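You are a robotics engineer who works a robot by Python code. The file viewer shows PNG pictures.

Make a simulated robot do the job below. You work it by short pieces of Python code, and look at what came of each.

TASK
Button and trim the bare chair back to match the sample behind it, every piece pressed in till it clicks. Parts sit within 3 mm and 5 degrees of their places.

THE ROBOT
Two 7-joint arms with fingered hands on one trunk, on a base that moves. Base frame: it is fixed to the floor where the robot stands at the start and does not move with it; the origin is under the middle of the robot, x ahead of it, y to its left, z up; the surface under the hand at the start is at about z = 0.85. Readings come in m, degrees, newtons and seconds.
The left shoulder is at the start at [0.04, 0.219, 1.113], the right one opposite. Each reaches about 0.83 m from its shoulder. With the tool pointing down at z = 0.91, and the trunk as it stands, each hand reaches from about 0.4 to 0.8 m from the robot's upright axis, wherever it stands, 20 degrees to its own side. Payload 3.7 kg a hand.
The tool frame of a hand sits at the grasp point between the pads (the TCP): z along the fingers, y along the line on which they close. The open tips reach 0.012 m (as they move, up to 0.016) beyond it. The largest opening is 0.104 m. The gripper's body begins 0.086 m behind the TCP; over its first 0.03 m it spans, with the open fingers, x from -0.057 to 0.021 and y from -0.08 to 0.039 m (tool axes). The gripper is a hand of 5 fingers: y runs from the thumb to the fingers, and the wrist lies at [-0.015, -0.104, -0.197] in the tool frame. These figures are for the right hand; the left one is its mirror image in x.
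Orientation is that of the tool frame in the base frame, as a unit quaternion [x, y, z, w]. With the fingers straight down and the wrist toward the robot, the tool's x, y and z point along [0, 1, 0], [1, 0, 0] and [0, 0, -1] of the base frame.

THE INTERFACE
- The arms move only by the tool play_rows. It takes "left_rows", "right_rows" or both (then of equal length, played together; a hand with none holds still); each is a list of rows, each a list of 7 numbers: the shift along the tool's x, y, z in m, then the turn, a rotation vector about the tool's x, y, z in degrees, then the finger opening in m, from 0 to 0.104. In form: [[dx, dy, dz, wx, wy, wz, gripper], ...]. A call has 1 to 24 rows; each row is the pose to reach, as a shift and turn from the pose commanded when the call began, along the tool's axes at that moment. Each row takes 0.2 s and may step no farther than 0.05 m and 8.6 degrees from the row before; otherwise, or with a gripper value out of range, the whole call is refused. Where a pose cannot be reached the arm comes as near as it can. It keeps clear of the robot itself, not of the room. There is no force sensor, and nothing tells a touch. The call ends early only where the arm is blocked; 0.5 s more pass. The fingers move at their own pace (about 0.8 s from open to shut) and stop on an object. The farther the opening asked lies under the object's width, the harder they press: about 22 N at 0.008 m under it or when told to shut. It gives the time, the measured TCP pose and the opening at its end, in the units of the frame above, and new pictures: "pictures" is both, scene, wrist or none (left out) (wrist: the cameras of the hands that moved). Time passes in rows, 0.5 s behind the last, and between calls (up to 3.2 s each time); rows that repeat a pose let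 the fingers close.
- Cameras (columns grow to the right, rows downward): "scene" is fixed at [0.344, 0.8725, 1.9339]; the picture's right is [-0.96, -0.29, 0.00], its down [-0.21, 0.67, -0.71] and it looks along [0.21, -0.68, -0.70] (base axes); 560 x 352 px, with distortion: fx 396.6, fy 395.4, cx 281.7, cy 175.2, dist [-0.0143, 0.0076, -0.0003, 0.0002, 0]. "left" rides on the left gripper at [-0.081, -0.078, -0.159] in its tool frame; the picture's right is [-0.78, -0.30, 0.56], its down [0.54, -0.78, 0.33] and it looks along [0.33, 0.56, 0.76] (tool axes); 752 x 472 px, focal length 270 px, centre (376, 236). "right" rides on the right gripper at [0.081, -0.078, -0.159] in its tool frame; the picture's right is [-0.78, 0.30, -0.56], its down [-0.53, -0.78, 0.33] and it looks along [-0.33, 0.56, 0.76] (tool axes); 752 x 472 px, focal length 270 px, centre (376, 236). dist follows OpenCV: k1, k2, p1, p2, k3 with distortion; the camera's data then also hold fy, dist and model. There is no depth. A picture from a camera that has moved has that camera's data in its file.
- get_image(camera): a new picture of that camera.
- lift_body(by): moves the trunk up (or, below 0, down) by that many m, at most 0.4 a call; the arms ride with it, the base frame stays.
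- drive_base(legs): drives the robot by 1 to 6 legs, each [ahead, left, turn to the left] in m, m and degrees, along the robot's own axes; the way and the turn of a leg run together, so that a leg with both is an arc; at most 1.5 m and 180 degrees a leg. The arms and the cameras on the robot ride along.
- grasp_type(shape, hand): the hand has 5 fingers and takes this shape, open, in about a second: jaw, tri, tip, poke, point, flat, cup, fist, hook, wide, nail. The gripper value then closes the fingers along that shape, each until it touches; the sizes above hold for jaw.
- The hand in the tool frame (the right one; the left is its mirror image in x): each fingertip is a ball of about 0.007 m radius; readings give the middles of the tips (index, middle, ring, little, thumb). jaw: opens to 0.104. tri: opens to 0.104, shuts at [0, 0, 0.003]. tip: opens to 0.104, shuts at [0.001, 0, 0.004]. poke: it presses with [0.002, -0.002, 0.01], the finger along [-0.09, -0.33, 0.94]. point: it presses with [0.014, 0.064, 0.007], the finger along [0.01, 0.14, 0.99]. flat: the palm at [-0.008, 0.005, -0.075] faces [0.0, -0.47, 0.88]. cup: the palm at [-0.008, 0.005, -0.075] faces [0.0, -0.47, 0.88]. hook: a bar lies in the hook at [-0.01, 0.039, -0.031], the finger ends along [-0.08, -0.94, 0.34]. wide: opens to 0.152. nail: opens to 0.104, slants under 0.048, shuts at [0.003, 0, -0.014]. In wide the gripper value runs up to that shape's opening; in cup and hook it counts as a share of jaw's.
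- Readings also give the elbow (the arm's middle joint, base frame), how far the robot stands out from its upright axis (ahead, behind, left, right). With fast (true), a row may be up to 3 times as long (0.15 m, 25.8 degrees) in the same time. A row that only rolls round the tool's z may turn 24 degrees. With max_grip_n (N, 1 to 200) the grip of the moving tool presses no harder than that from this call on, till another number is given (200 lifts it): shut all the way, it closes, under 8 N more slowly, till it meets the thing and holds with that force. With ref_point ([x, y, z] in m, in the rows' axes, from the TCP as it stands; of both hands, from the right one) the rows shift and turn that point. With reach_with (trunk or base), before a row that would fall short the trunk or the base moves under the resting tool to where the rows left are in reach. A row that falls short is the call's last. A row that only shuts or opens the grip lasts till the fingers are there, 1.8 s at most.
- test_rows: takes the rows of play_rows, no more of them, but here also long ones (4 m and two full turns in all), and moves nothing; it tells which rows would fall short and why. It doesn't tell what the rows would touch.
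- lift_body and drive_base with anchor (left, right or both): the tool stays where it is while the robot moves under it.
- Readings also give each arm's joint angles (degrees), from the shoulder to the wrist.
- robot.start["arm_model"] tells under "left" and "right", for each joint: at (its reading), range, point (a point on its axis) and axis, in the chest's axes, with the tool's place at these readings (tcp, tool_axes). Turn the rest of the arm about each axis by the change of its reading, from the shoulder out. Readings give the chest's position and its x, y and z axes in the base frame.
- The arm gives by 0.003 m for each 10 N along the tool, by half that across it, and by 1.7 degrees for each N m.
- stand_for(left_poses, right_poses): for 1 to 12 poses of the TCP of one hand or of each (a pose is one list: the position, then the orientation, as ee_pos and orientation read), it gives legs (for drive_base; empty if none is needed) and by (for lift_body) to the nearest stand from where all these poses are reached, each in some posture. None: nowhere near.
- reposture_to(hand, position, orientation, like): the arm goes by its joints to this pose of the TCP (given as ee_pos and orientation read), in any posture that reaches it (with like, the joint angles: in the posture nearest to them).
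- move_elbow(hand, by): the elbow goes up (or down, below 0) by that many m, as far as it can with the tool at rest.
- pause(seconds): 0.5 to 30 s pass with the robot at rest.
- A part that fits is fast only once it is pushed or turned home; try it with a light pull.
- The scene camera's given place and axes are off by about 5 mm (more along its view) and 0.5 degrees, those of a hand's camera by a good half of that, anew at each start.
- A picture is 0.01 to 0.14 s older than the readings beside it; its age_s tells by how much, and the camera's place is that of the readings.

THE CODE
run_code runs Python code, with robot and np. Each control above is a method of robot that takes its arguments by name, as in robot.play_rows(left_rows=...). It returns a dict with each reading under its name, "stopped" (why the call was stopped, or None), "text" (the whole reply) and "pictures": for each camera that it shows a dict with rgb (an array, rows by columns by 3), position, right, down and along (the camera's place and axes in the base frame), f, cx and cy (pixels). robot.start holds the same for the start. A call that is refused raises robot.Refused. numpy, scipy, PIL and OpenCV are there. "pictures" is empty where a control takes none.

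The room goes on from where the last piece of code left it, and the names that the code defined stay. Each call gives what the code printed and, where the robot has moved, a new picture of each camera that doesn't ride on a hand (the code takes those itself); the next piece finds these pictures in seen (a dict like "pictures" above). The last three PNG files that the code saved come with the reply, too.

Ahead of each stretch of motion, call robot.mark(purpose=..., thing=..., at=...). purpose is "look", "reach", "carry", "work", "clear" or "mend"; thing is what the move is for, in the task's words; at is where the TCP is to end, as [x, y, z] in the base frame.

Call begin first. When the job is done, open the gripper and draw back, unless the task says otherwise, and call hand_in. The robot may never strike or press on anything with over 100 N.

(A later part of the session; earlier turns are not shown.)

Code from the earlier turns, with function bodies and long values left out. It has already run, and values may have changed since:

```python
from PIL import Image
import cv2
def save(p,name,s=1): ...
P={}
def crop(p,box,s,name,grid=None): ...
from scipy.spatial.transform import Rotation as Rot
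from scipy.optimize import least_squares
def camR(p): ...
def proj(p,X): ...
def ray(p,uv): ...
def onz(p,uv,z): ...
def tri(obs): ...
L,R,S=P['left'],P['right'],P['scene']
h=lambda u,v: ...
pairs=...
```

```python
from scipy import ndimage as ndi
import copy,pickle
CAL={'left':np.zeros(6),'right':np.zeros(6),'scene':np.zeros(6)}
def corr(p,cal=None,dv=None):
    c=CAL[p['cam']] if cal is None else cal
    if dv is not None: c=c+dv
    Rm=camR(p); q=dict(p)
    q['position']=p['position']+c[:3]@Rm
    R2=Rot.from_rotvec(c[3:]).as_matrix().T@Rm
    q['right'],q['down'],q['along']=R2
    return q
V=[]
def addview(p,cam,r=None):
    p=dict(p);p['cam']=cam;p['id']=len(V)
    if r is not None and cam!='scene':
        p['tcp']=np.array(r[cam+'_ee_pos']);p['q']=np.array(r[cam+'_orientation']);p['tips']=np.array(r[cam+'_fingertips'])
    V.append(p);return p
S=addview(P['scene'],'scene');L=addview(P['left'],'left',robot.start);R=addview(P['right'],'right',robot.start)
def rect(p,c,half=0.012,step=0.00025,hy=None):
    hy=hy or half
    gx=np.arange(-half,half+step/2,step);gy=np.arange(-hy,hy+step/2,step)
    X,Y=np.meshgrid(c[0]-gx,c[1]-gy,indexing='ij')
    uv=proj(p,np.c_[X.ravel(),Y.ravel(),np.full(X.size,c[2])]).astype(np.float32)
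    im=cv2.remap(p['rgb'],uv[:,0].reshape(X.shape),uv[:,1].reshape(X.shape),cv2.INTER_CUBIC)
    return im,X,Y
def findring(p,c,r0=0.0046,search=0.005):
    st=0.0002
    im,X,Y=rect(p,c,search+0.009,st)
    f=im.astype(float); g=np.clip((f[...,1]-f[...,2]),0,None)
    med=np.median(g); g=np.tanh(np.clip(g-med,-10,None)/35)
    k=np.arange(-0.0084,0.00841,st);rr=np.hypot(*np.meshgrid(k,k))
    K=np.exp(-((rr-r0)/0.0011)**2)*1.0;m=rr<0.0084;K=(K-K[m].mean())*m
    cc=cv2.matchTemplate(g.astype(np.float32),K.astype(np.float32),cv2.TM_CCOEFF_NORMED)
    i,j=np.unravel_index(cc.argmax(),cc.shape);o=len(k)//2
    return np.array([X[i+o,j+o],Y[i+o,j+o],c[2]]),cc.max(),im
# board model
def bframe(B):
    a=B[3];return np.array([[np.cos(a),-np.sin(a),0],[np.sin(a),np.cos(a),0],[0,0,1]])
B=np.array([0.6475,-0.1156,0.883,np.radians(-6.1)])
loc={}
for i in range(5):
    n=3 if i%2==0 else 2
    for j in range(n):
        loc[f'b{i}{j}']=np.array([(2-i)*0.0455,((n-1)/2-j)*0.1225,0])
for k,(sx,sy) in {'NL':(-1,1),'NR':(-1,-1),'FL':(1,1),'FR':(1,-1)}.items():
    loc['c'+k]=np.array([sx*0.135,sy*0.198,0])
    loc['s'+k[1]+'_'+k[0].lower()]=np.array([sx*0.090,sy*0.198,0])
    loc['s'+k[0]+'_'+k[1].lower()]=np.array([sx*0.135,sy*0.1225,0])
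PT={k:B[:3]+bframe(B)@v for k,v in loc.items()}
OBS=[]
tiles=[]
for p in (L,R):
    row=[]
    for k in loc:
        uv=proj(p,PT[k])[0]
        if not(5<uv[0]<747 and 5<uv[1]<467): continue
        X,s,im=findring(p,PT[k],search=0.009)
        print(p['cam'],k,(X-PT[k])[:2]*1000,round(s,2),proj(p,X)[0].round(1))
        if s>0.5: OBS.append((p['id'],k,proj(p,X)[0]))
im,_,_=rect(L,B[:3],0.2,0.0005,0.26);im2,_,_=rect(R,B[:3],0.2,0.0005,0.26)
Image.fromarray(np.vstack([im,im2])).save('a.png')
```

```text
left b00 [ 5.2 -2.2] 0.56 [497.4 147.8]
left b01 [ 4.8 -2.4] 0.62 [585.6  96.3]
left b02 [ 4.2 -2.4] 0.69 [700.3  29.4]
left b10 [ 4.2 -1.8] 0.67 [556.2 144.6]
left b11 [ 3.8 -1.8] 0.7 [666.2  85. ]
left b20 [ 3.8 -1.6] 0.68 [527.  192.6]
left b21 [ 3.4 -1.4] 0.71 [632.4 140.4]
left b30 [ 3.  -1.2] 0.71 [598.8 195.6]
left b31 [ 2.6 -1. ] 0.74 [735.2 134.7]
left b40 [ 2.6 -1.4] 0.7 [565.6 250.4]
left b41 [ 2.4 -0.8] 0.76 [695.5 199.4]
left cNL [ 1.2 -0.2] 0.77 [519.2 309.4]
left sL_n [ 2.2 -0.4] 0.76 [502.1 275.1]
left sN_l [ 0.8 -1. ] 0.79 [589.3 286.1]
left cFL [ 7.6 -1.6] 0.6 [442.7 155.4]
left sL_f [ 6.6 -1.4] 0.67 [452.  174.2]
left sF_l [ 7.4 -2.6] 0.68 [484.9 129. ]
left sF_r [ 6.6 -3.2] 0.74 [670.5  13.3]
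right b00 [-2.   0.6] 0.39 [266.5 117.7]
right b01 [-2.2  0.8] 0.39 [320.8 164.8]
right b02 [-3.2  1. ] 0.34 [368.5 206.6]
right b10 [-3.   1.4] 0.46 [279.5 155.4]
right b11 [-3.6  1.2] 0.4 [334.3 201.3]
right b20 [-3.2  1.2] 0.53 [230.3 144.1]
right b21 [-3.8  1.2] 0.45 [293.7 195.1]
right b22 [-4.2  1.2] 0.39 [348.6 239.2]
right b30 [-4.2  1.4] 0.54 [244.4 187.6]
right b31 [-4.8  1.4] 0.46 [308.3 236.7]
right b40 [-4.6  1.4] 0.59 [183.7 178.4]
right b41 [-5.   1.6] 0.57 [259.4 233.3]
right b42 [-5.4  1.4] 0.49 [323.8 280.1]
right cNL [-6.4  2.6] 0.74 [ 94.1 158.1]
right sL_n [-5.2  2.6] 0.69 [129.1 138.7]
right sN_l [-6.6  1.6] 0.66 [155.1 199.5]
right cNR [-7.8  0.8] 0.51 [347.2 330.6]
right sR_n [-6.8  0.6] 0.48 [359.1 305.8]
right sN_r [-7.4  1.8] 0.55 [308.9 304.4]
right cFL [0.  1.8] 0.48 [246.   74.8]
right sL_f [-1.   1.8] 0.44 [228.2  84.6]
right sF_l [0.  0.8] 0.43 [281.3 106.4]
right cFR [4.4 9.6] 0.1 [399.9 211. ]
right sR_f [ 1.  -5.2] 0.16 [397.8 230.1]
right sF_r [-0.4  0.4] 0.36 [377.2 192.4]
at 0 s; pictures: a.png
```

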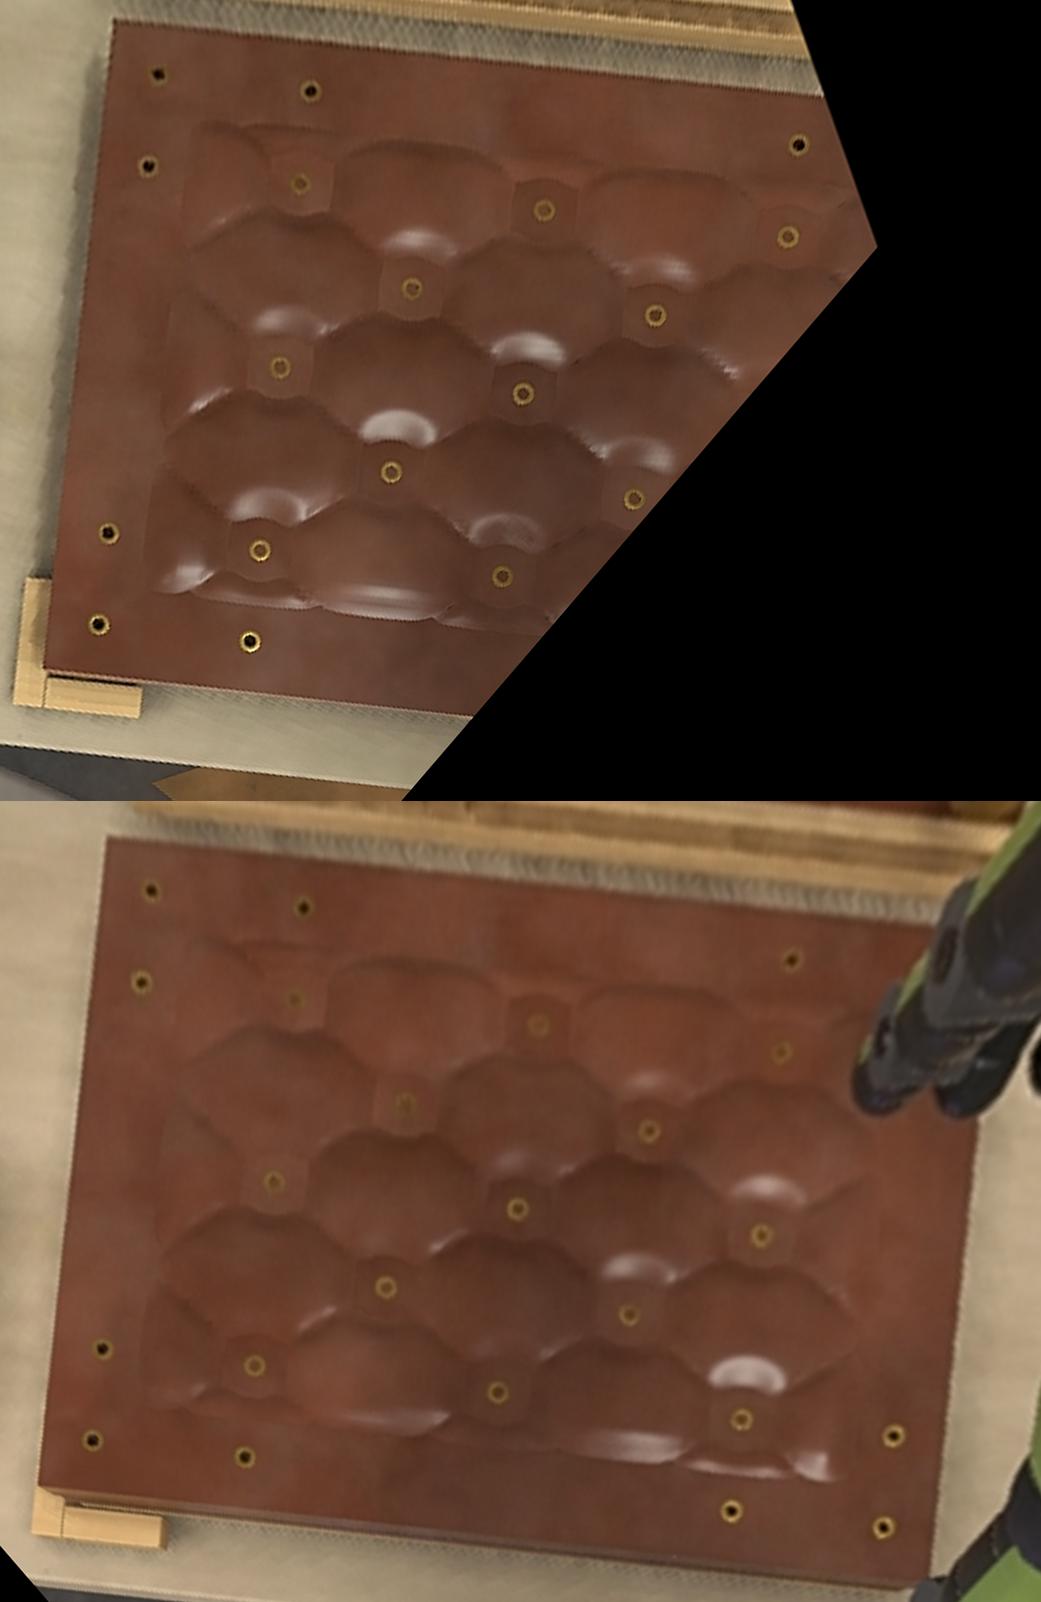

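```python
OBS=[]
for p in (L,R):
    for k in loc:
        uv=proj(p,PT[k])[0]
        if not(5<uv[0]<747 and 5<uv[1]<467): continue
        X,s,im=findring(p,PT[k],search=0.009)
        if s>0.33: OBS.append((p['id'],k,proj(p,X)[0]))
for k,uv in {'cNL':(298.3,227),'cFL':(226.3,201.7),'sL_f':(237.7,205.6),'sL_n':(285.8,222.6),'sN_l':(306.7,210.7),'b40':(294.4,206.7),'b20':(270.3,199),'cFR':(272.8,136.7),'sR_f':(283.8,139.2)}.items():
    OBS.append((0,k,np.array(uv)))
G=np.array([0.6475,-0.1156,0.883,np.radians(-6.1),0.0455,0.1225,0.135,0.198,0.090,0.1225,0.0])
def boardpts(G):
    px,py,cx,cy,sx_,sy_,dz=G[4:11];o={}
    for i in range(5):
        n=3 if i%2==0 else 2
        for j in range(n): o[f'b{i}{j}']=np.array([(2-i)*px,((n-1)/2-j)*py,dz])
    for k,(sx,sy) in {'NL':(-1,1),'NR':(-1,-1),'FL':(1,1),'FR':(1,-1)}.items():
        o['c'+k]=np.array([sx*cx,sy*cy,0]);o['s'+k[1]+'_'+k[0].lower()]=np.array([sx*sx_,sy*cy,0]);o['s'+k[0]+'_'+k[1].lower()]=np.array([sx*cx,sy*sy_,0])
    Rb=bframe(G);return {k:G[:3]+Rb@v for k,v in o.items()}
FREE={}
DV={}
def BA(verbose=True):
    global G,PT
    vids=sorted({o[0] for o in OBS if V[o[0]]['cam']!='scene'});fk=list(FREE)
    x0=np.r_[G,CAL['left'],CAL['right'],CAL['scene'],np.concatenate([DV.get(v,np.zeros(6)) for v in vids]),np.concatenate([FREE[k] for k in fk]) if fk else []]
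    byv={}
    for v,k,uv in OBS: byv.setdefault(v,[]).append((k,uv))
    def unpack(x):
        g=x[:11];cal={'left':x[11:17],'right':x[17:23],'scene':x[23:29]}
        dv={v:x[29+6*i:35+6*i] for i,v in enumerate(vids)};o=29+6*len(vids)
        pts=boardpts(g);pts.update({k:x[o+3*i:o+3*i+3] for i,k in enumerate(fk)})
        return g,cal,dv,pts
    def res(x,det=False):
        g,cal,dv,pts=unpack(x);r=[];d={}
        for v,l in byv.items():
            p=corr(V[v],cal[V[v]['cam']],dv.get(v))
            e=proj(p,np.array([pts[k] for k,_ in l]))-np.array([u for _,u in l]);d[v]=e
            r.append(e.ravel()/(0.4 if V[v]['cam']=='scene' else 0.3))
        if det:return d
        sg=np.r_[[0.003]*3,[np.radians(.3)]*3]
        r+= [cal['left']/sg,cal['right']/sg,cal['scene']/(sg*1.8)]
        for v in vids: r.append(dv[v]/np.r_[[0.0004]*3,[np.radians(.08)]*3])
        r.append([g[10]/0.002])
        return np.concatenate(r)
    s=least_squares(res,x0,x_scale=0.001,loss='soft_l1',f_scale=2.5)
    G,cal,dv,PT=unpack(s.x);CAL.update(cal);DV.update(dv)
    for k in fk: FREE[k]=PT[k]
    if verbose:
        cov=np.linalg.pinv(s.jac.T@s.jac);sd=np.sqrt(np.diag(cov))
        print('G',G[:3],np.degrees(G[3]),G[4:],'sd',sd[:3]*1000)
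        for i,c in enumerate(cal): print(c,cal[c][:3]*1000,np.degrees(cal[c][3:]),'sd',sd[11+6*i:14+6*i]*1000)
        print({v:round(float(np.sqrt((e**2).mean())),2) for v,e in res(s.x,True).items()})
BA()
AM=robot.start['arm_model']
def FK(hand,q):
    m=AM[hand];Rm=np.eye(3);t=np.zeros(3);pts=[]
    for a,p,q0,qq in zip(m['axis'],m['point'],m['at'],q):
        a=np.array(a);a=a/np.linalg.norm(a);p=np.array(p);pts.append(Rm@p+t)
        Ri=Rot.from_rotvec(a*np.radians(qq-q0)).as_matrix()
        t=t+Rm@(p-Ri@p);Rm=Rm@Ri
    return Rm@np.array(m['tcp'])+t,Rm@np.array(m['tool_axes']).T,pts
def toolR(yaw,pitch=0,roll=0):
    R0=np.array([[0,1,0],[1,0,0],[0,0,-1.]]).T
    return Rot.from_euler('z',yaw,degrees=True).as_matrix()@R0@Rot.from_euler('xy',[pitch,roll],degrees=True).as_matrix()
def IK(hand,pos,Rt,base=(0,0,0),cz=1.1165,q0=None):
    Rb=Rot.from_euler('z',base[2],degrees=True).as_matrix()
    pc=Rb.T@(np.array(pos)-np.array([base[0],base[1],cz]));Rc=Rb.T@Rt
    rg=np.array(AM[hand]['range']);q0=np.array(AM[hand]['at'] if q0 is None else q0)
    mid=rg.mean(1);hw=(rg[:,1]-rg[:,0])/2
    def res(q):
        p,Rm,_=FK(hand,q)
        return np.r_[(p-pc)*1000,np.degrees(Rot.from_matrix(Rm@Rc.T).as_rotvec())*3,((q-mid)/hw)**3*0.5,(q-q0)*0.002]
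    s=least_squares(res,np.clip(q0,rg[:,0]+1,rg[:,1]-1),bounds=(rg[:,0],rg[:,1]),max_nfev=60)
    return s.x.round(0),round(float(np.linalg.norm(s.fun[:6])),1)
for k,uv in {'t00':(249.2,245.3),'t02':(277.8,256),'t40':(221,292.5),'t42':(251.6,305.5)}.items(): print(k,onz(corr(S),uv,0.878))
for uv in [(250.5,100.7),(325.5,119.3),(255.5,95),(271.5,92.5),(320,103.5),(275.5,87),(324,98.2)]: print(uv,onz(corr(S),uv,0.89))
for uv in [(343,127.5),(346,118.5),(348.7,110.3)]:print(onz(corr(S),uv,0.888))
for uv in [(377,109),(257,79.7),(268,352),(81,280)]:print('table',onz(corr(S),uv,0.85))
```

```text
G [ 0.6416 -0.1148  0.8891] -6.4128330155238435 [ 0.0452  0.1203  0.1356  0.1954  0.0904  0.1203 -0.0001] sd [2.884  2.6591 3.6988]
left [ 1.0886  1.6918 -3.0435] [-0.2473  0.1804  0.2422] sd [2.2353 2.2403 2.3714]
right [ 0.4895 -2.7965  2.5441] [-0.1835 -0.0147  0.0769] sd [2.327  2.4564 2.3152]
scene [ 0.4451  2.4567 -1.0267] [-0.2797 -0.2077 -0.334 ] sd [4.6579 4.6532 5.2873]
{1: 0.08, 2: 0.1, 0: 0.21}
t00 [0.6604 0.2043 0.878 ]
t02 [0.5609 0.2152 0.878 ]
t40 [0.6799 0.3837 0.878 ]
t42 [0.5811 0.3947 0.878 ]
(250.5, 100.7) [ 0.9336 -0.5357  0.89  ]
(325.5, 119.3) [ 0.5747 -0.5019  0.89  ]
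(255.5, 95) [ 0.9277 -0.5861  0.89  ]
(271.5, 92.5) [ 0.8632 -0.6284  0.89  ]
(320, 103.5) [ 0.6251 -0.61    0.89  ]
(275.5, 87) [ 0.8599 -0.6788  0.89  ]
(324, 98.2) [ 0.6174 -0.6568  0.89  ]
[ 0.4916 -0.4709  0.888 ]
[ 0.4915 -0.5371  0.888 ]
[ 0.4915 -0.6004  0.888 ]
table [ 0.3735 -0.704   0.85  ]
table [ 0.9905 -0.7744  0.85  ]
table [0.4992 0.4934 0.85  ]
table [1.1139 0.4618 0.85  ]
at 0 s; pictures: none, as the robot has not moved
```

```python
tg={'t00':(0.66,0.204,0.88),'t02':(0.561,0.215,0.88),'t40':(0.68,0.384,0.88),'t42':(0.581,0.395,0.88)}
for k in ['b00','b02','b40','b42']: tg[k]=PT[k]+[0,0,0.005]
for base in [(0.08,-0.1,0),(0.08,-0.16,0)]:
  for yaw in (0,-25,-45):
    print(base,yaw)
    for k,p in tg.items():
        print('  ',k,*IK('left',p,toolR(yaw),base))
```

```text
(0.08, -0.1, 0) 0
   t00 [ 69.  55. -67.  93.  56. -66.  38.] 0.0
   t02 [ 67.  72. -71. 116.  56. -65.  49.] 0.0
   t40 [ 68.  60. -60.  64.  75. -58.   1.] 0.0
   t42 [ 62.  80. -65.  89.  80. -51.  10.] 0.0
   b00 [ 81.  19. -78.  66.  52. -69.  49.] 0.0
   b02 [ 87. -23. -90.  25.  58. -64.  55.] 1.7
   b40 [ 86.  40. -89. 117.  50. -81.  79.] 0.0
   b42 [ 93.  -3. -97.  91.  56. -86.  97.] 0.0
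(0.08, -0.1, 0) -25
   t00 [ 65.  55. -59.  85.  75. -61.   0.] 0.0
   t02 [ 63.  73. -66. 109.  76. -55.  11.] 0.0
   t40 [ 68.  53. -49.  48.  88. -68. -40.] 0.0
   t42 [ 53.  75. -49.  77.  99. -60. -32.] 0.0
   b00 [ 78.  21. -71.  62.  65. -61.  15.] 0.0
   b02 [ 84. -16. -81.  32.  62. -57.  27.] 0.0
   b40 [ 77.  46. -78. 115.  57. -69.  46.] 0.0
   b42 [ 86.   5. -90.  96.  52. -76.  70.] 0.0
(0.08, -0.1, 0) -45
   t00 [ 65.  51. -55.  75.  89. -67. -30.] 0.0
   t02 [ 59.  71. -58. 100.  93. -59. -22.] 0.0
   t40 [ 79.  40. -43.  15.  85. -82. -76.] 0.0
   t42 [ 56.  68. -46.  64. 105. -75. -58.] 0.0
   b00 [ 78.  19. -67.  52.  80. -62. -18.] 0.0
   b02 [ 84. -17. -75.  23.  77. -55.  -8.] 0.0
   b40 [ 73.  47. -72. 109.  71. -63.  16.] 0.0
   b42 [ 81.   9. -85.  95.  57. -67.  44.] 0.0
(0.08, -0.16, 0) 0
   t00 [ 65.  59. -61.  88.  61. -63.  28.] 0.0
   t02 [ 65.  78. -68. 110.  62. -58.  38.] 0.0
   t40 [ 68.  57. -54.  49.  78. -59. -15.] 0.0
   t42 [ 36.  74. -26.  77.  79. -60.  -7.] 0.0
   b00 [ 80.  27. -76.  69.  53. -68.  44.] 0.0
   b02 [ 85.  -8. -84.  48.  50. -71.  60.] 0.0
   b40 [ 81.  51. -84. 119.  50. -78.  71.] 0.0
   b42 [ 94.   7. -99. 102.  55. -86.  98.] 0.0
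(0.08, -0.16, 0) -25
   t00 [ 62.  57. -53.  78.  80. -63. -11.] 0.0
   t02 [ 61.  78. -63. 102.  86. -52.  -3.] 0.0
   t40 [ 79.  44. -41.  15.  81. -73. -63.] 0.0
   t42 [ 52.  71. -41.  62.  99. -68. -45.] 0.0
   b00 [ 77.  28. -69.  64.  68. -61.   8.] 0.0
   b02 [ 83.  -2. -79.  51.  60. -61.  31.] 0.0
   b40 [ 73.  56. -74. 115.  61. -65.  37.] 0.0
   b42 [ 85.  16. -89. 105.  52. -75.  69.] 0.0
(0.08, -0.16, 0) -45
   t00 [ 65.  53. -53.  66.  93. -70. -41.] 0.0
   t02 [ 55.  73. -53.  92. 100. -62. -34.] 0.0
   t40 [ 83.  42. -53.   8.  94. -78. -84.] 21.4
   t42 [ 64.  64. -46.  44. 103. -83. -71.] 0.0
   b00 [ 77.  25. -64.  53.  83. -64. -24.] 0.0
   b02 [ 82.  -2. -76.  44.  75. -57.  -1.] 0.0
   b40 [ 70.  56. -69. 109.  77. -61.   6.] 0.0
   b42 [ 80.  20. -83. 103.  58. -67.  41.] 0.0
at 0 s; pictures: none, as the robot has not moved
```

```python
ST={'r':robot.start}
def snap(cam,r=None):
    r=r or ST['r']
    if cam in r.get('pictures',{}): p=r['pictures'][cam]
    else: p=robot.get_image(camera=cam)['pictures'][cam]
    return addview(p,cam,r)
def pose(hand,r=None):
    r=r or ST['r'];return np.array(r[hand+'_ee_pos']),Rot.from_quat(r[hand+'_orientation']).as_matrix()
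def brief(r):
    return ' | '.join(f"{k}={r[k]}" for k in ['time_s','stopped','robot x, y, heading','chest position'] if k in r)
def obsboard(p,thr=0.45,search=0.004,skip=(),verbose=False):
    q=corr(p);n=0
    for k in boardpts(G):
        if k in skip: continue
        c=(PT[k]-q['position'])@q['along']
        if c<0.03: continue
        uv=proj(q,PT[k])[0]
        if not(12<uv[0]<740 and 12<uv[1]<460): continue
        X,s,im=findring(q,PT[k],search=search)
        if verbose: print(k,((X-PT[k])[:2]*1000).round(1),round(s,2))
        if s>thr and np.abs(X-PT[k]).max()<search-0.0003: OBS.append((p['id'],k,proj(q,X)[0]));n+=1
    return n
robot.mark(purpose='reach',thing='buttons',at=[0.632,0.006,1.10])
r=robot.drive_base(legs=[[0.08,-0.15,0]]);ST['r']=r
print(r['text'])
L1=snap('left');R1=snap('right')
print(obsboard(L1,search=0.007),obsboard(R1,0.35,search=0.007))
BA()
save(L1,'l.png',2);save(R1,'r.png',2)
```

```text
time_s: 2.1
left_ee_pos: [0.6311, 0.0073, 1.1013]
left_orientation: [0.706, 0.708, -0.002, 0.0]
left_gripper_width: 0.1039
left_shape: jaw
left_fingertips: [[-0.0055, 0.0581, 0.0027], [0.0112, 0.0596, 0.0046], [0.0282, 0.0604, 0.0002], [0.043, 0.0568, -0.0187], [-0.0003, -0.0593, 0.0021]]
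left_joint angles: [97.7, 35.6, -66.0, 93.8, 66.8, -97.0, 51.9]
left_elbow: [0.3864, 0.2394, 1.1578]
right_ee_pos: [0.5334, -0.3368, 1.132]
right_orientation: [0.707, 0.707, 0.001, -0.001]
right_gripper_width: 0.1035
right_shape: jaw
right_fingertips: [[0.0063, 0.0577, 0.0028], [-0.0115, 0.059, 0.0038], [-0.0273, 0.0588, 0.0005], [-0.0432, 0.0572, -0.0181], [-0.0001, -0.0584, 0.0019]]
right_joint angles: [93.6, 42.2, -49.3, 112.3, -107.7, 113.4, -122.4]
right_elbow: [0.3666, -0.5698, 1.1402]
trunk travel left (down, up): [-0.35, 0.121]
robot x, y, heading: [0.0806, -0.1496, -0.1]
stands out: [0.628, 0.373, 0.464, 0.499]
chest position: [0.0842, -0.1502, 1.115]
chest axes: [[1.0, 0.0001, -0.0031], [-0.0001, 1.0, 0.001], [0.0031, -0.001, 1.0]]
21 21
G [ 0.6397 -0.1142  0.892 ] -6.501939437131936 [ 0.0449  0.1196  0.1348  0.1943  0.0898  0.1196 -0.    ] sd [2.4161 2.2072 2.6096]
left [ 1.0004  1.7651 -3.507 ] [-0.2014  0.2864  0.2828] sd [2.2066 2.1853 2.3084]
right [-0.2225 -3.3476  2.0296] [-0.2678  0.0206  0.1055] sd [2.2037 2.347  2.2488]
scene [0.3103 0.913  2.2598] [-0.2873 -0.1339 -0.2839] sd [4.6233 4.3953 4.3903]
{1: 0.1, 2: 0.1, 0: 0.21, 3: 0.1, 4: 0.13}
at 2 s; pictures: scene, l.png, r.png
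```

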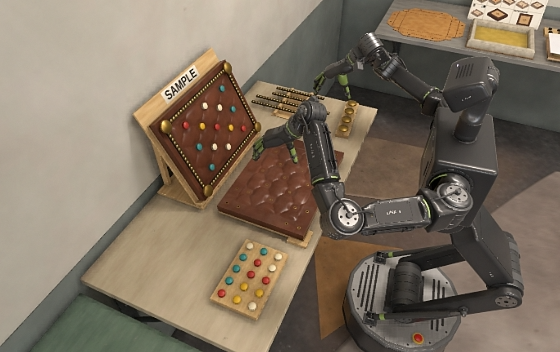

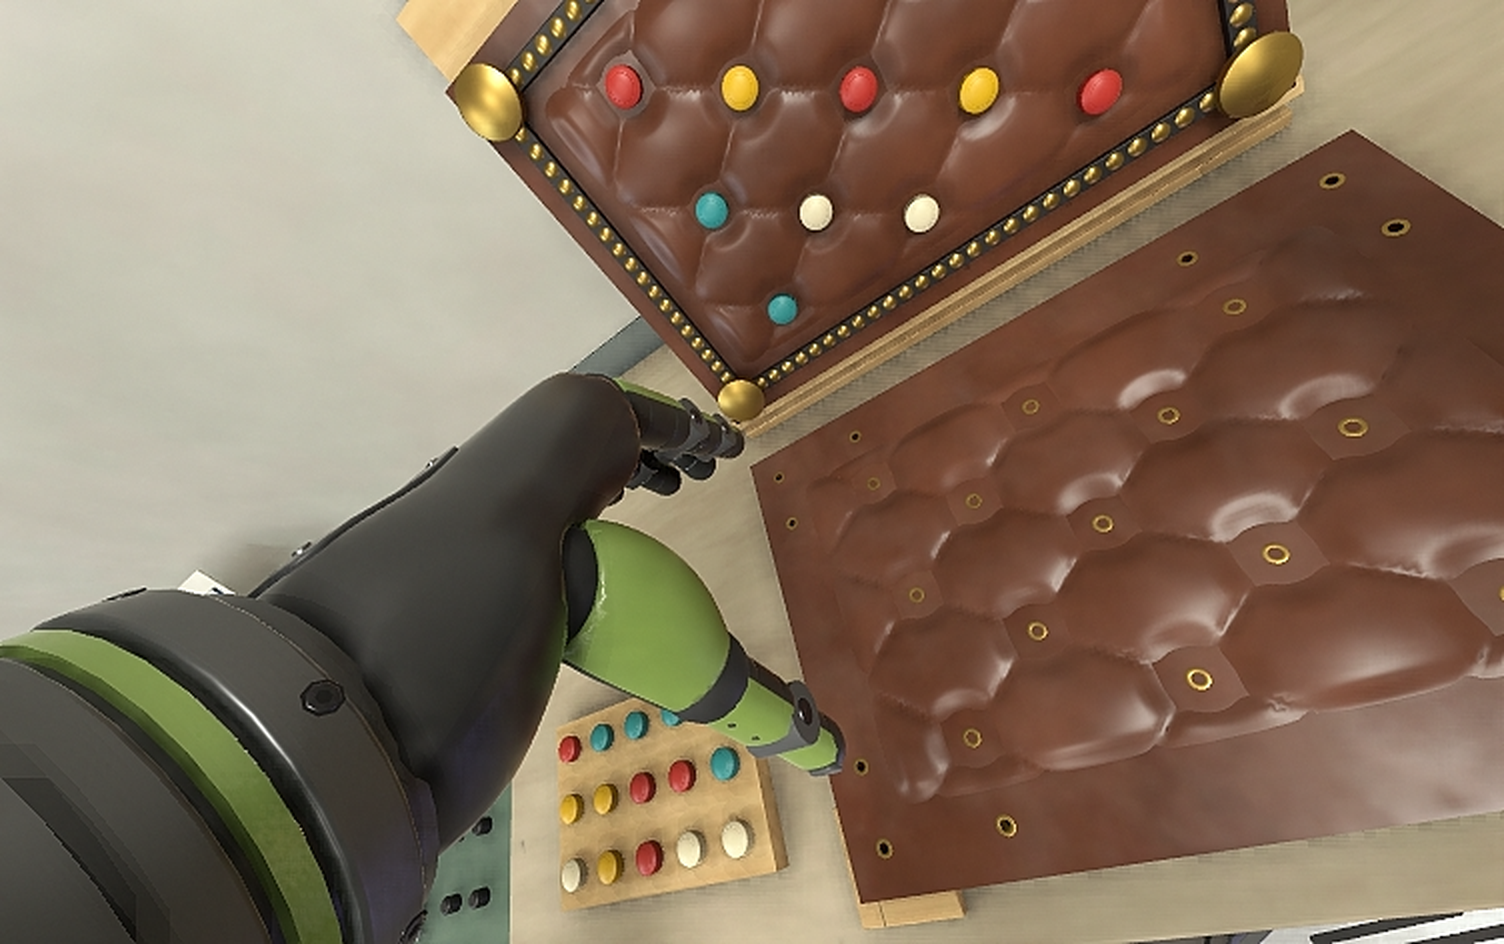

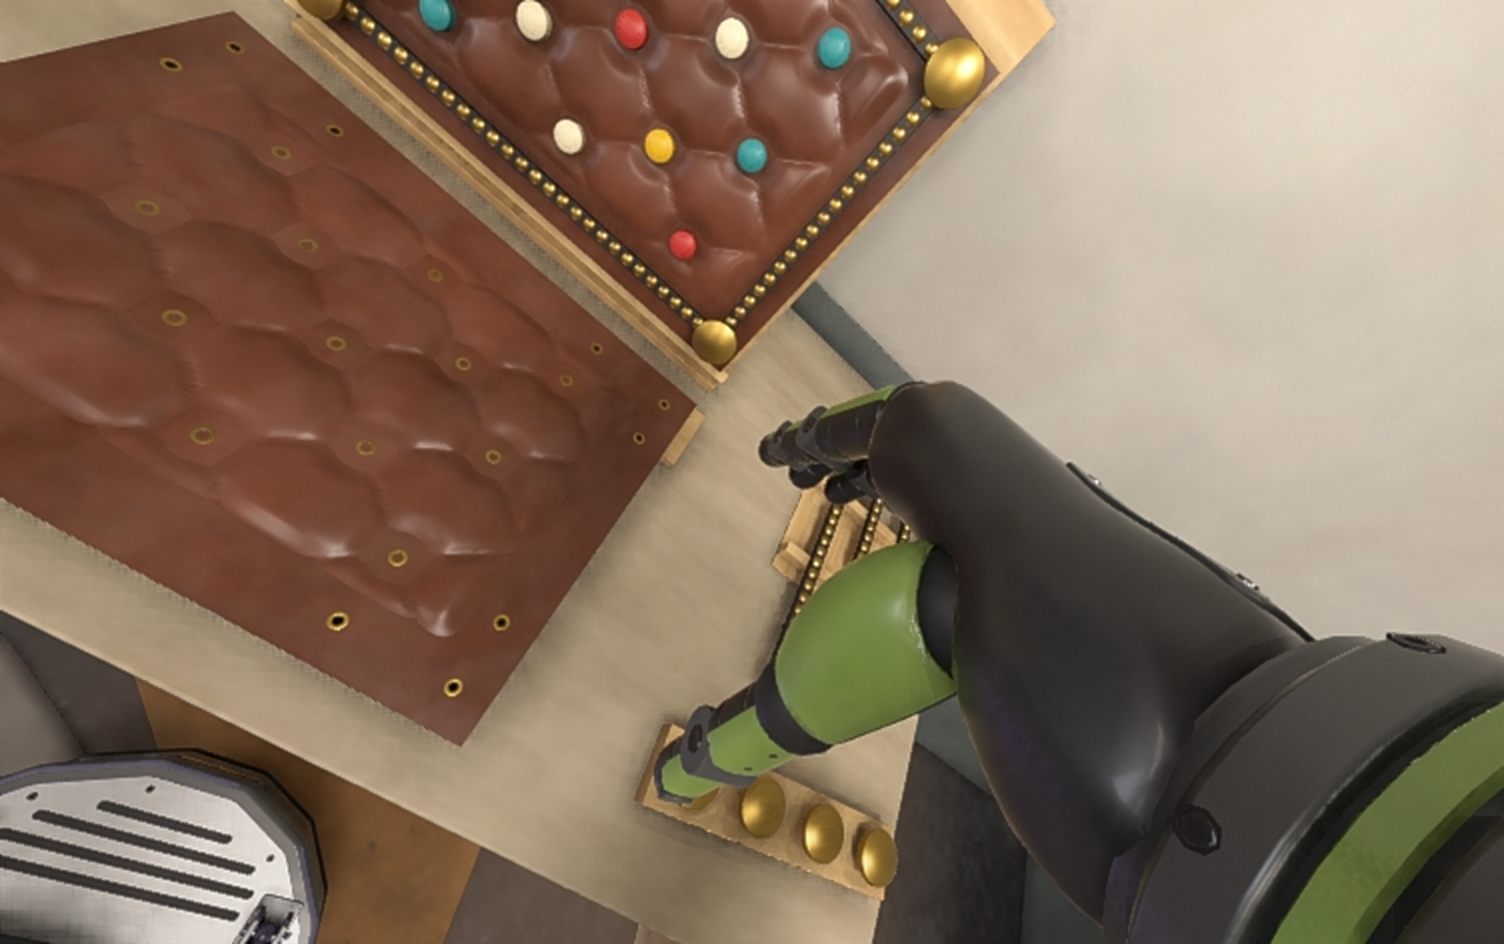

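```python
crop(L1,(270,345,400,460),9,'a.png',10)
crop(L1,(520,0,680,130),8,'b.png',10)
crop(R1,(310,230,470,460),5,'c.png',10)
# tray corners
hh=lambda x,y,b,s:np.array([b[0]+x/s-.5,b[1]+y/s-.5])
print('tray top far right',*tri([(corr(R),hh(915,473,(0,0),7)),(corr(L),h(846,492))]))
print('tray top near right',*tri([(corr(R),hh(73,793,(0,0),7)),(corr(L),h(911,677)),(corr(L1),h(777,871))]))
print('bottom',*tri([(corr(R),hh(122,858,(0,0),7)),(corr(L1),h(789,864))]))
print('white top',*tri([(corr(R),hh(665,378,(0,0),7)),(corr(L),h(822,526))]))
print('teal top',*tri([(corr(R),hh(387,467,(0,0),7)),(corr(L),h(840,585)),(corr(L1),h(721,764))]))
```

```text
tray top far right [0.6792 0.1686 0.8737] [array([-0.,  0.]), array([-0., -0.])]
tray top near right [0.5336 0.187  0.8711] [array([ 0.1, -0. ]), array([-0.8, -0.5]), array([0.7, 0.6])]
bottom [0.5353 0.1896 0.8508] [array([-0. , -0.1]), array([ 0.1, -0.1])]
white top [0.6602 0.1976 0.8802] [array([ 0.6, -0.2]), array([0.1, 0.4])]
teal top [0.6106 0.2039 0.8804] [array([-0.3, -0.7]), array([-0.3,  0.1]), array([0.7, 0. ])]
at 2 s; pictures: a.png, b.png, c.png
```

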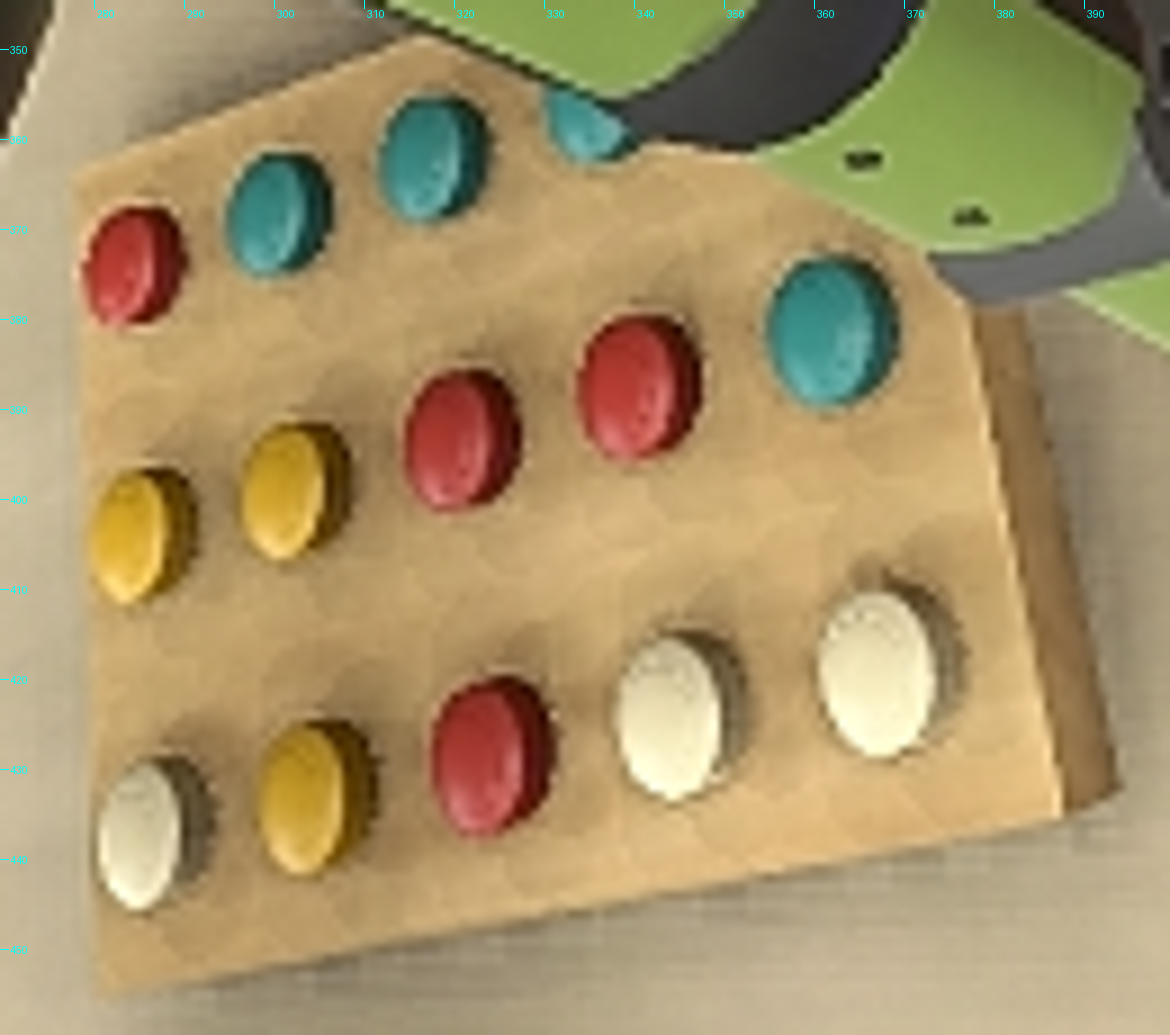

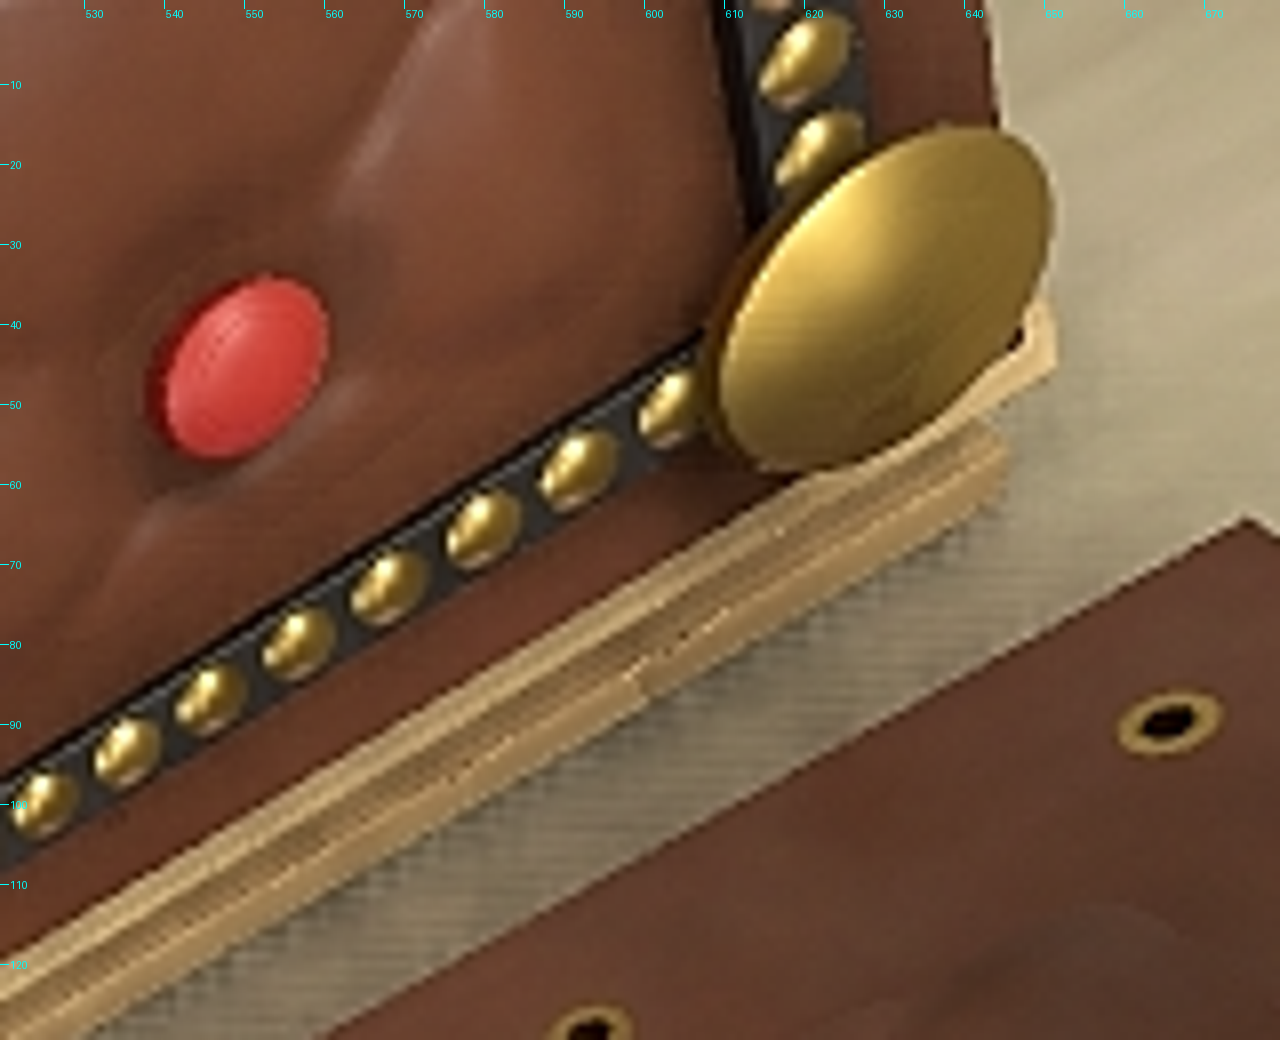

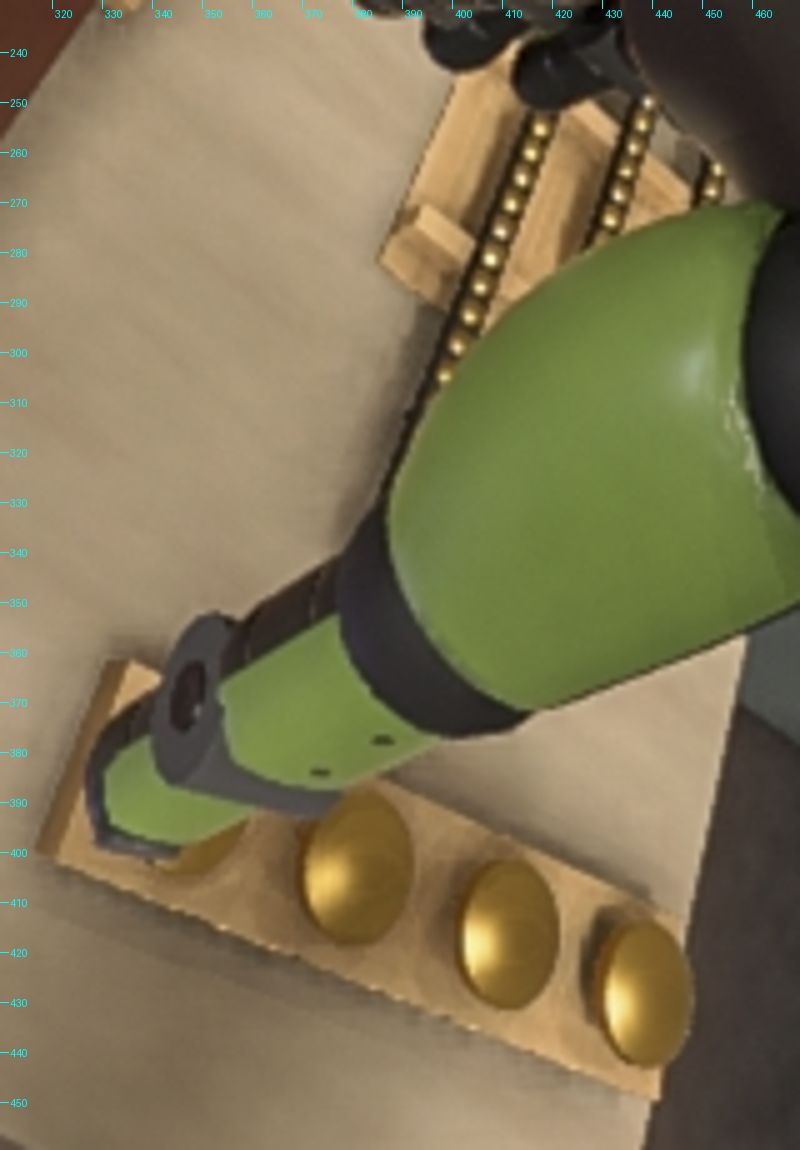

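```python
robot.mark(purpose='reach',thing='buttons',at=[0.66,0.2,0.93])
r=robot.grasp_type(shape='tri',hand='left');ST['r']=r
print(r['left_fingertips'],r['left_gripper_width'],r['left_ee_pos'])
# button silhouette model fit
def btn_pts(c,Rb=np.eye(3),rad=0.011,h0=0.0,h1=0.0065,h2=0.009):
    a=np.linspace(0,2*np.pi,48,endpoint=False);cs=np.c_[np.cos(a),np.sin(a)]
    pts=[np.c_[cs*rad,np.full(48,h0)],np.c_[cs*rad,np.full(48,h1)]]
    for f in (0.85,0.6,0.3): pts.append(np.c_[cs*rad*f,np.full(48,h1+(h2-h1)*np.sqrt(1-f*f))])
    return np.vstack(pts)@Rb.T+c
TR=['WTW','TRW','TRR','TYY','RYW']  # rows going left (+y); columns far, middle, near
uvS={(0,0):(249.2,245.3),(0,1):(263.2,250.8),(0,2):(277.8,256),(1,0):(242.5,256.3),(1,1):(257,261.8),(1,2):(271.7,267.3),(2,0):(235.7,267.8),(2,1):(250.4,273.6),(2,2):(265.2,279.5),(3,0):(228.5,279.8),(3,1):(243.4,285.8),(3,2):(258.7,292),(4,0):(221,292.5),(4,1):(236.3,298.7),(4,2):(251.6,305.3)}
TP={k:onz(corr(S),uv,0.879) for k,uv in uvS.items()}
for k in TP: print(k,TR[k[0]][k[1]],TP[k])
p=snap('left');save(p,'l.png',2)
```

```text
[[-0.0078, 0.0575, 0.0027], [0.0087, 0.0583, 0.0028], [0.0243, -0.008, -0.0508], [0.0359, -0.0092, -0.055], [-0.0003, -0.0593, 0.0021]] 0.1021 [0.6313, 0.007, 1.1011]
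(0, 0) W [0.6594 0.2022 0.879 ]
(0, 1) T [0.61   0.2085 0.879 ]
(0, 2) W [0.5602 0.2131 0.879 ]
(1, 0) T [0.6648 0.2471 0.879 ]
(1, 1) R [0.6149 0.2523 0.879 ]
(1, 2) W [0.5656 0.2573 0.879 ]
(2, 0) T [0.6695 0.2917 0.879 ]
(2, 1) R [0.6198 0.2971 0.879 ]
(2, 2) R [0.5709 0.3026 0.879 ]
(3, 0) T [0.6745 0.3363 0.879 ]
(3, 1) Y [0.6251 0.3415 0.879 ]
(3, 2) Y [0.5756 0.3468 0.879 ]
(4, 0) R [0.6792 0.381  0.879 ]
(4, 1) Y [0.6297 0.3858 0.879 ]
(4, 2) W [0.5809 0.3916 0.879 ]
at 3 s; pictures: scene, l.png
```

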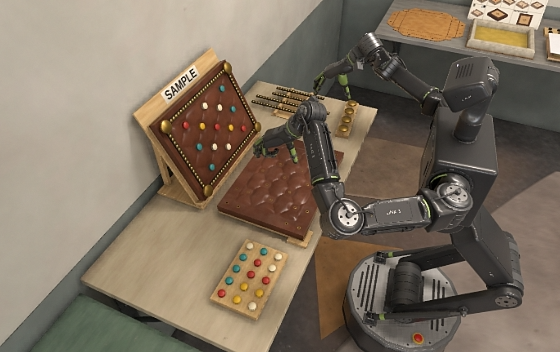

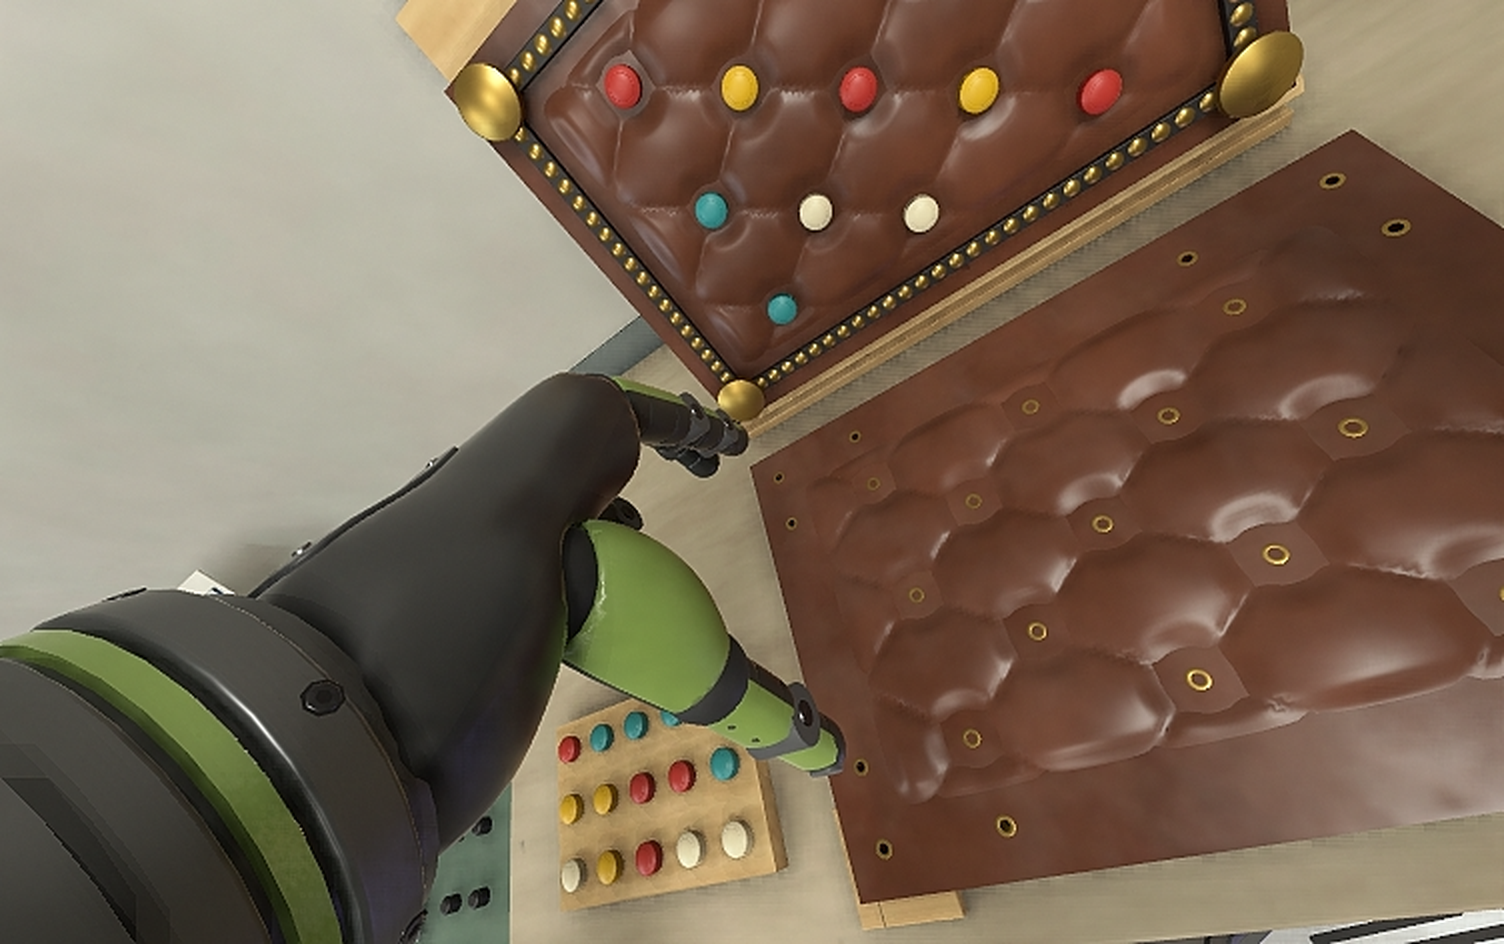

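```python
CMD={h_:[*pose(h_),0.104] for h_ in ('left','right')}
def mkrows(hand,traj):
    p0,R0,_=CMD[hand]
    return [[*map(float,R0.T@(p-p0)),*map(float,np.degrees(Rot.from_matrix(R0.T@Rm).as_rotvec())),float(g)] for p,Rm,g in traj]
def slerp(R0,R1,t): return R0@Rot.from_rotvec(Rot.from_matrix(R0.T@R1).as_rotvec()*t).as_matrix()
def curve(hand,p1,R1=None,g=None,via=(),step=0.04,n=None,start=None,gspan=(0,1),rspan=(0,1),ang=7.0):
    """smooth Bezier path through control points 'via', eased in and out"""
    p0,R0,g0=start or CMD[hand];R1=R0 if R1 is None else R1;g=g0 if g is None else g
    cp=np.array([p0,*via,p1],float);t=np.linspace(0,1,400)[:,None,None];Q=np.repeat(cp[None],400,0)
    while Q.shape[1]>1: Q=Q[:,:-1]*(1-t)+Q[:,1:]*t
    Q=Q[:,0];s=np.r_[0,np.cumsum(np.linalg.norm(np.diff(Q,axis=0),axis=1))]+np.linspace(0,1e-9,400);Ltot=s[-1]
    a=np.degrees(Rot.from_matrix(R0.T@R1).magnitude())/(rspan[1]-rspan[0])
    n=n or max(1,int(np.ceil(1.35*max(Ltot/step,a/ang))))
    u=np.arange(1,n+1)/n;u=0.3*u+0.7*(3*u*u-2*u**3)
    f=lambda x,sp:float(np.clip((x-sp[0])/(sp[1]-sp[0]),0,1))
    return [(np.array([np.interp(x*Ltot,s,Q[:,i]) for i in range(3)]),slerp(R0,R1,f(x,rspan)),g0+(g-g0)*f(x,gspan)) for x in u]
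def play(left=None,right=None,pictures='wrist',**kw):
    tr={k:list(v) for k,v in (('left',left),('right',right)) if v}
    n=max(len(v) for v in tr.values())
    for v in tr.values(): v+= [v[-1]]*(n-len(v))
    for i in range(0,n,24):
        r=robot.play_rows(**{k+'_rows':mkrows(k,v[i:i+24]) for k,v in tr.items()},pictures=pictures if i+24>=n else 'none',**kw)
        ST['r']=r
        for k,v in tr.items(): CMD[k]=list(v[i:i+24][-1])
        if r['stopped']:
            print('STOPPED',r['stopped']);print(r['text']);break
    return r
def test(left=None,right=None):
    tr={k:v for k,v in (('left',left),('right',right)) if v}
    return robot.test_rows(**{k+'_rows':mkrows(k,v) for k,v in tr.items()})['text']
def err(hand):
    p,Rm=pose(hand);return f"{hand} at {p} err mm {((p-CMD[hand][0])*1000).round(1)} deg {np.degrees(Rot.from_matrix(Rm@CMD[hand][1].T).as_rotvec()).round(2)} w {ST['r'][hand+'_gripper_width']}"
def tipsw(hand,r=None):
    r=r or ST['r'];p,Rm=pose(hand,r);return np.array(r[hand+'_fingertips'])@Rm.T+p
YT=-6.5
tl=curve('left',[0.6602,0.1985,0.935],toolR(YT),0.038,via=[[0.65,0.19,1.04]])
trr=curve('right',[0.60,-0.68,1.09],toolR(0))
print(len(tl),len(trr));print(test(left=tl));print(test(right=trr))
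```

```text
10 12
every row is in reach
left fingertips at the last pose, as now bent (base frame): [[0.717, 0.185, 0.931], [0.72, 0.202, 0.93], [0.655, 0.225, 0.985], [0.655, 0.236, 0.989], [0.601, 0.206, 0.932]]
right hand would fall short: row 10, 11, 12 (row 10: joint 7 at its end (1 is at the shoulder); short by 0.014 m and 0.0 degrees; another posture of the arm reaches the last pose; with reach_with the robot looks for a place from which the rows are in reach)
right fingertips at the last pose, as now bent (base frame): [[0.657, -0.673, 1.086], [0.658, -0.69, 1.085], [0.658, -0.707, 1.089], [0.656, -0.722, 1.108], [0.54, -0.679, 1.087]]
at 3 s; pictures: scene
```

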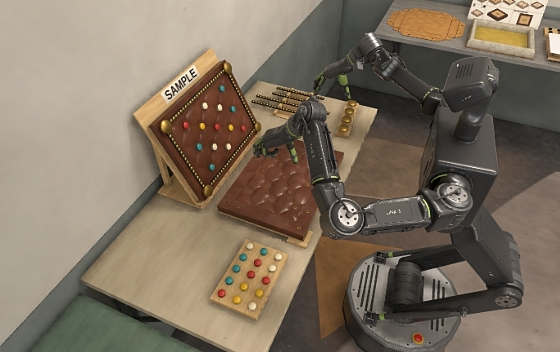

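```python
trr=curve('right',[0.60,-0.66,1.08],toolR(-35))
print(test(right=trr))
tl=curve('left',[0.6602,0.1985,0.935],toolR(YT),0.038,via=[[0.65,0.19,1.04]],n=len(trr))
t=test(left=tl,right=trr);print(t)
if 'short' not in t:
    robot.mark(purpose='reach',thing='white button',at=[0.6602,0.1985,0.935])
    r=play(left=tl,right=trr)
    print(err('left'));print(err('right'));print(r['left_fingertips'],r['left_joint angles'],r['right_joint angles'])
    L2=snap('left');R2=snap('right')
    save(L2,'l.png',2);save(R2,'r.png',2)
```

```text
every row is in reach
right fingertips at the last pose, as now bent (base frame): [[0.65, -0.687, 1.076], [0.641, -0.702, 1.075], [0.631, -0.716, 1.079], [0.621, -0.727, 1.098], [0.551, -0.625, 1.077]]
every row is in reach
left fingertips at the last pose, as now bent (base frame): [[0.717, 0.185, 0.931], [0.72, 0.202, 0.93], [0.655, 0.225, 0.985], [0.655, 0.236, 0.989], [0.601, 0.206, 0.932]]
right fingertips at the last pose, as now bent (base frame): [[0.65, -0.687, 1.076], [0.641, -0.702, 1.075], [0.631, -0.716, 1.079], [0.621, -0.727, 1.098], [0.551, -0.625, 1.077]]
left at [0.6588 0.1988 0.9345] err mm [-1.4  0.3 -0.5] deg [0.41 0.06 0.01] w 0.0365
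right at [ 0.5992 -0.6582  1.0788] err mm [-0.8  1.8 -1.2] deg [-0.16  0.3   0.13] w 0.1035
[[-0.0083, 0.0264, 0.0035], [0.0082, 0.0258, 0.0047], [0.0253, -0.0063, -0.0558], [0.0372, -0.0085, -0.0613], [0.0001, -0.0261, 0.0027]] [75.9, 60.5, -66.6, 89.3, 69.4, -66.3, 21.8] [95.6, 68.6, -65.6, 83.6, -119.0, 93.5, -138.3]
at 7 s; pictures: scene, l.png, r.png
```

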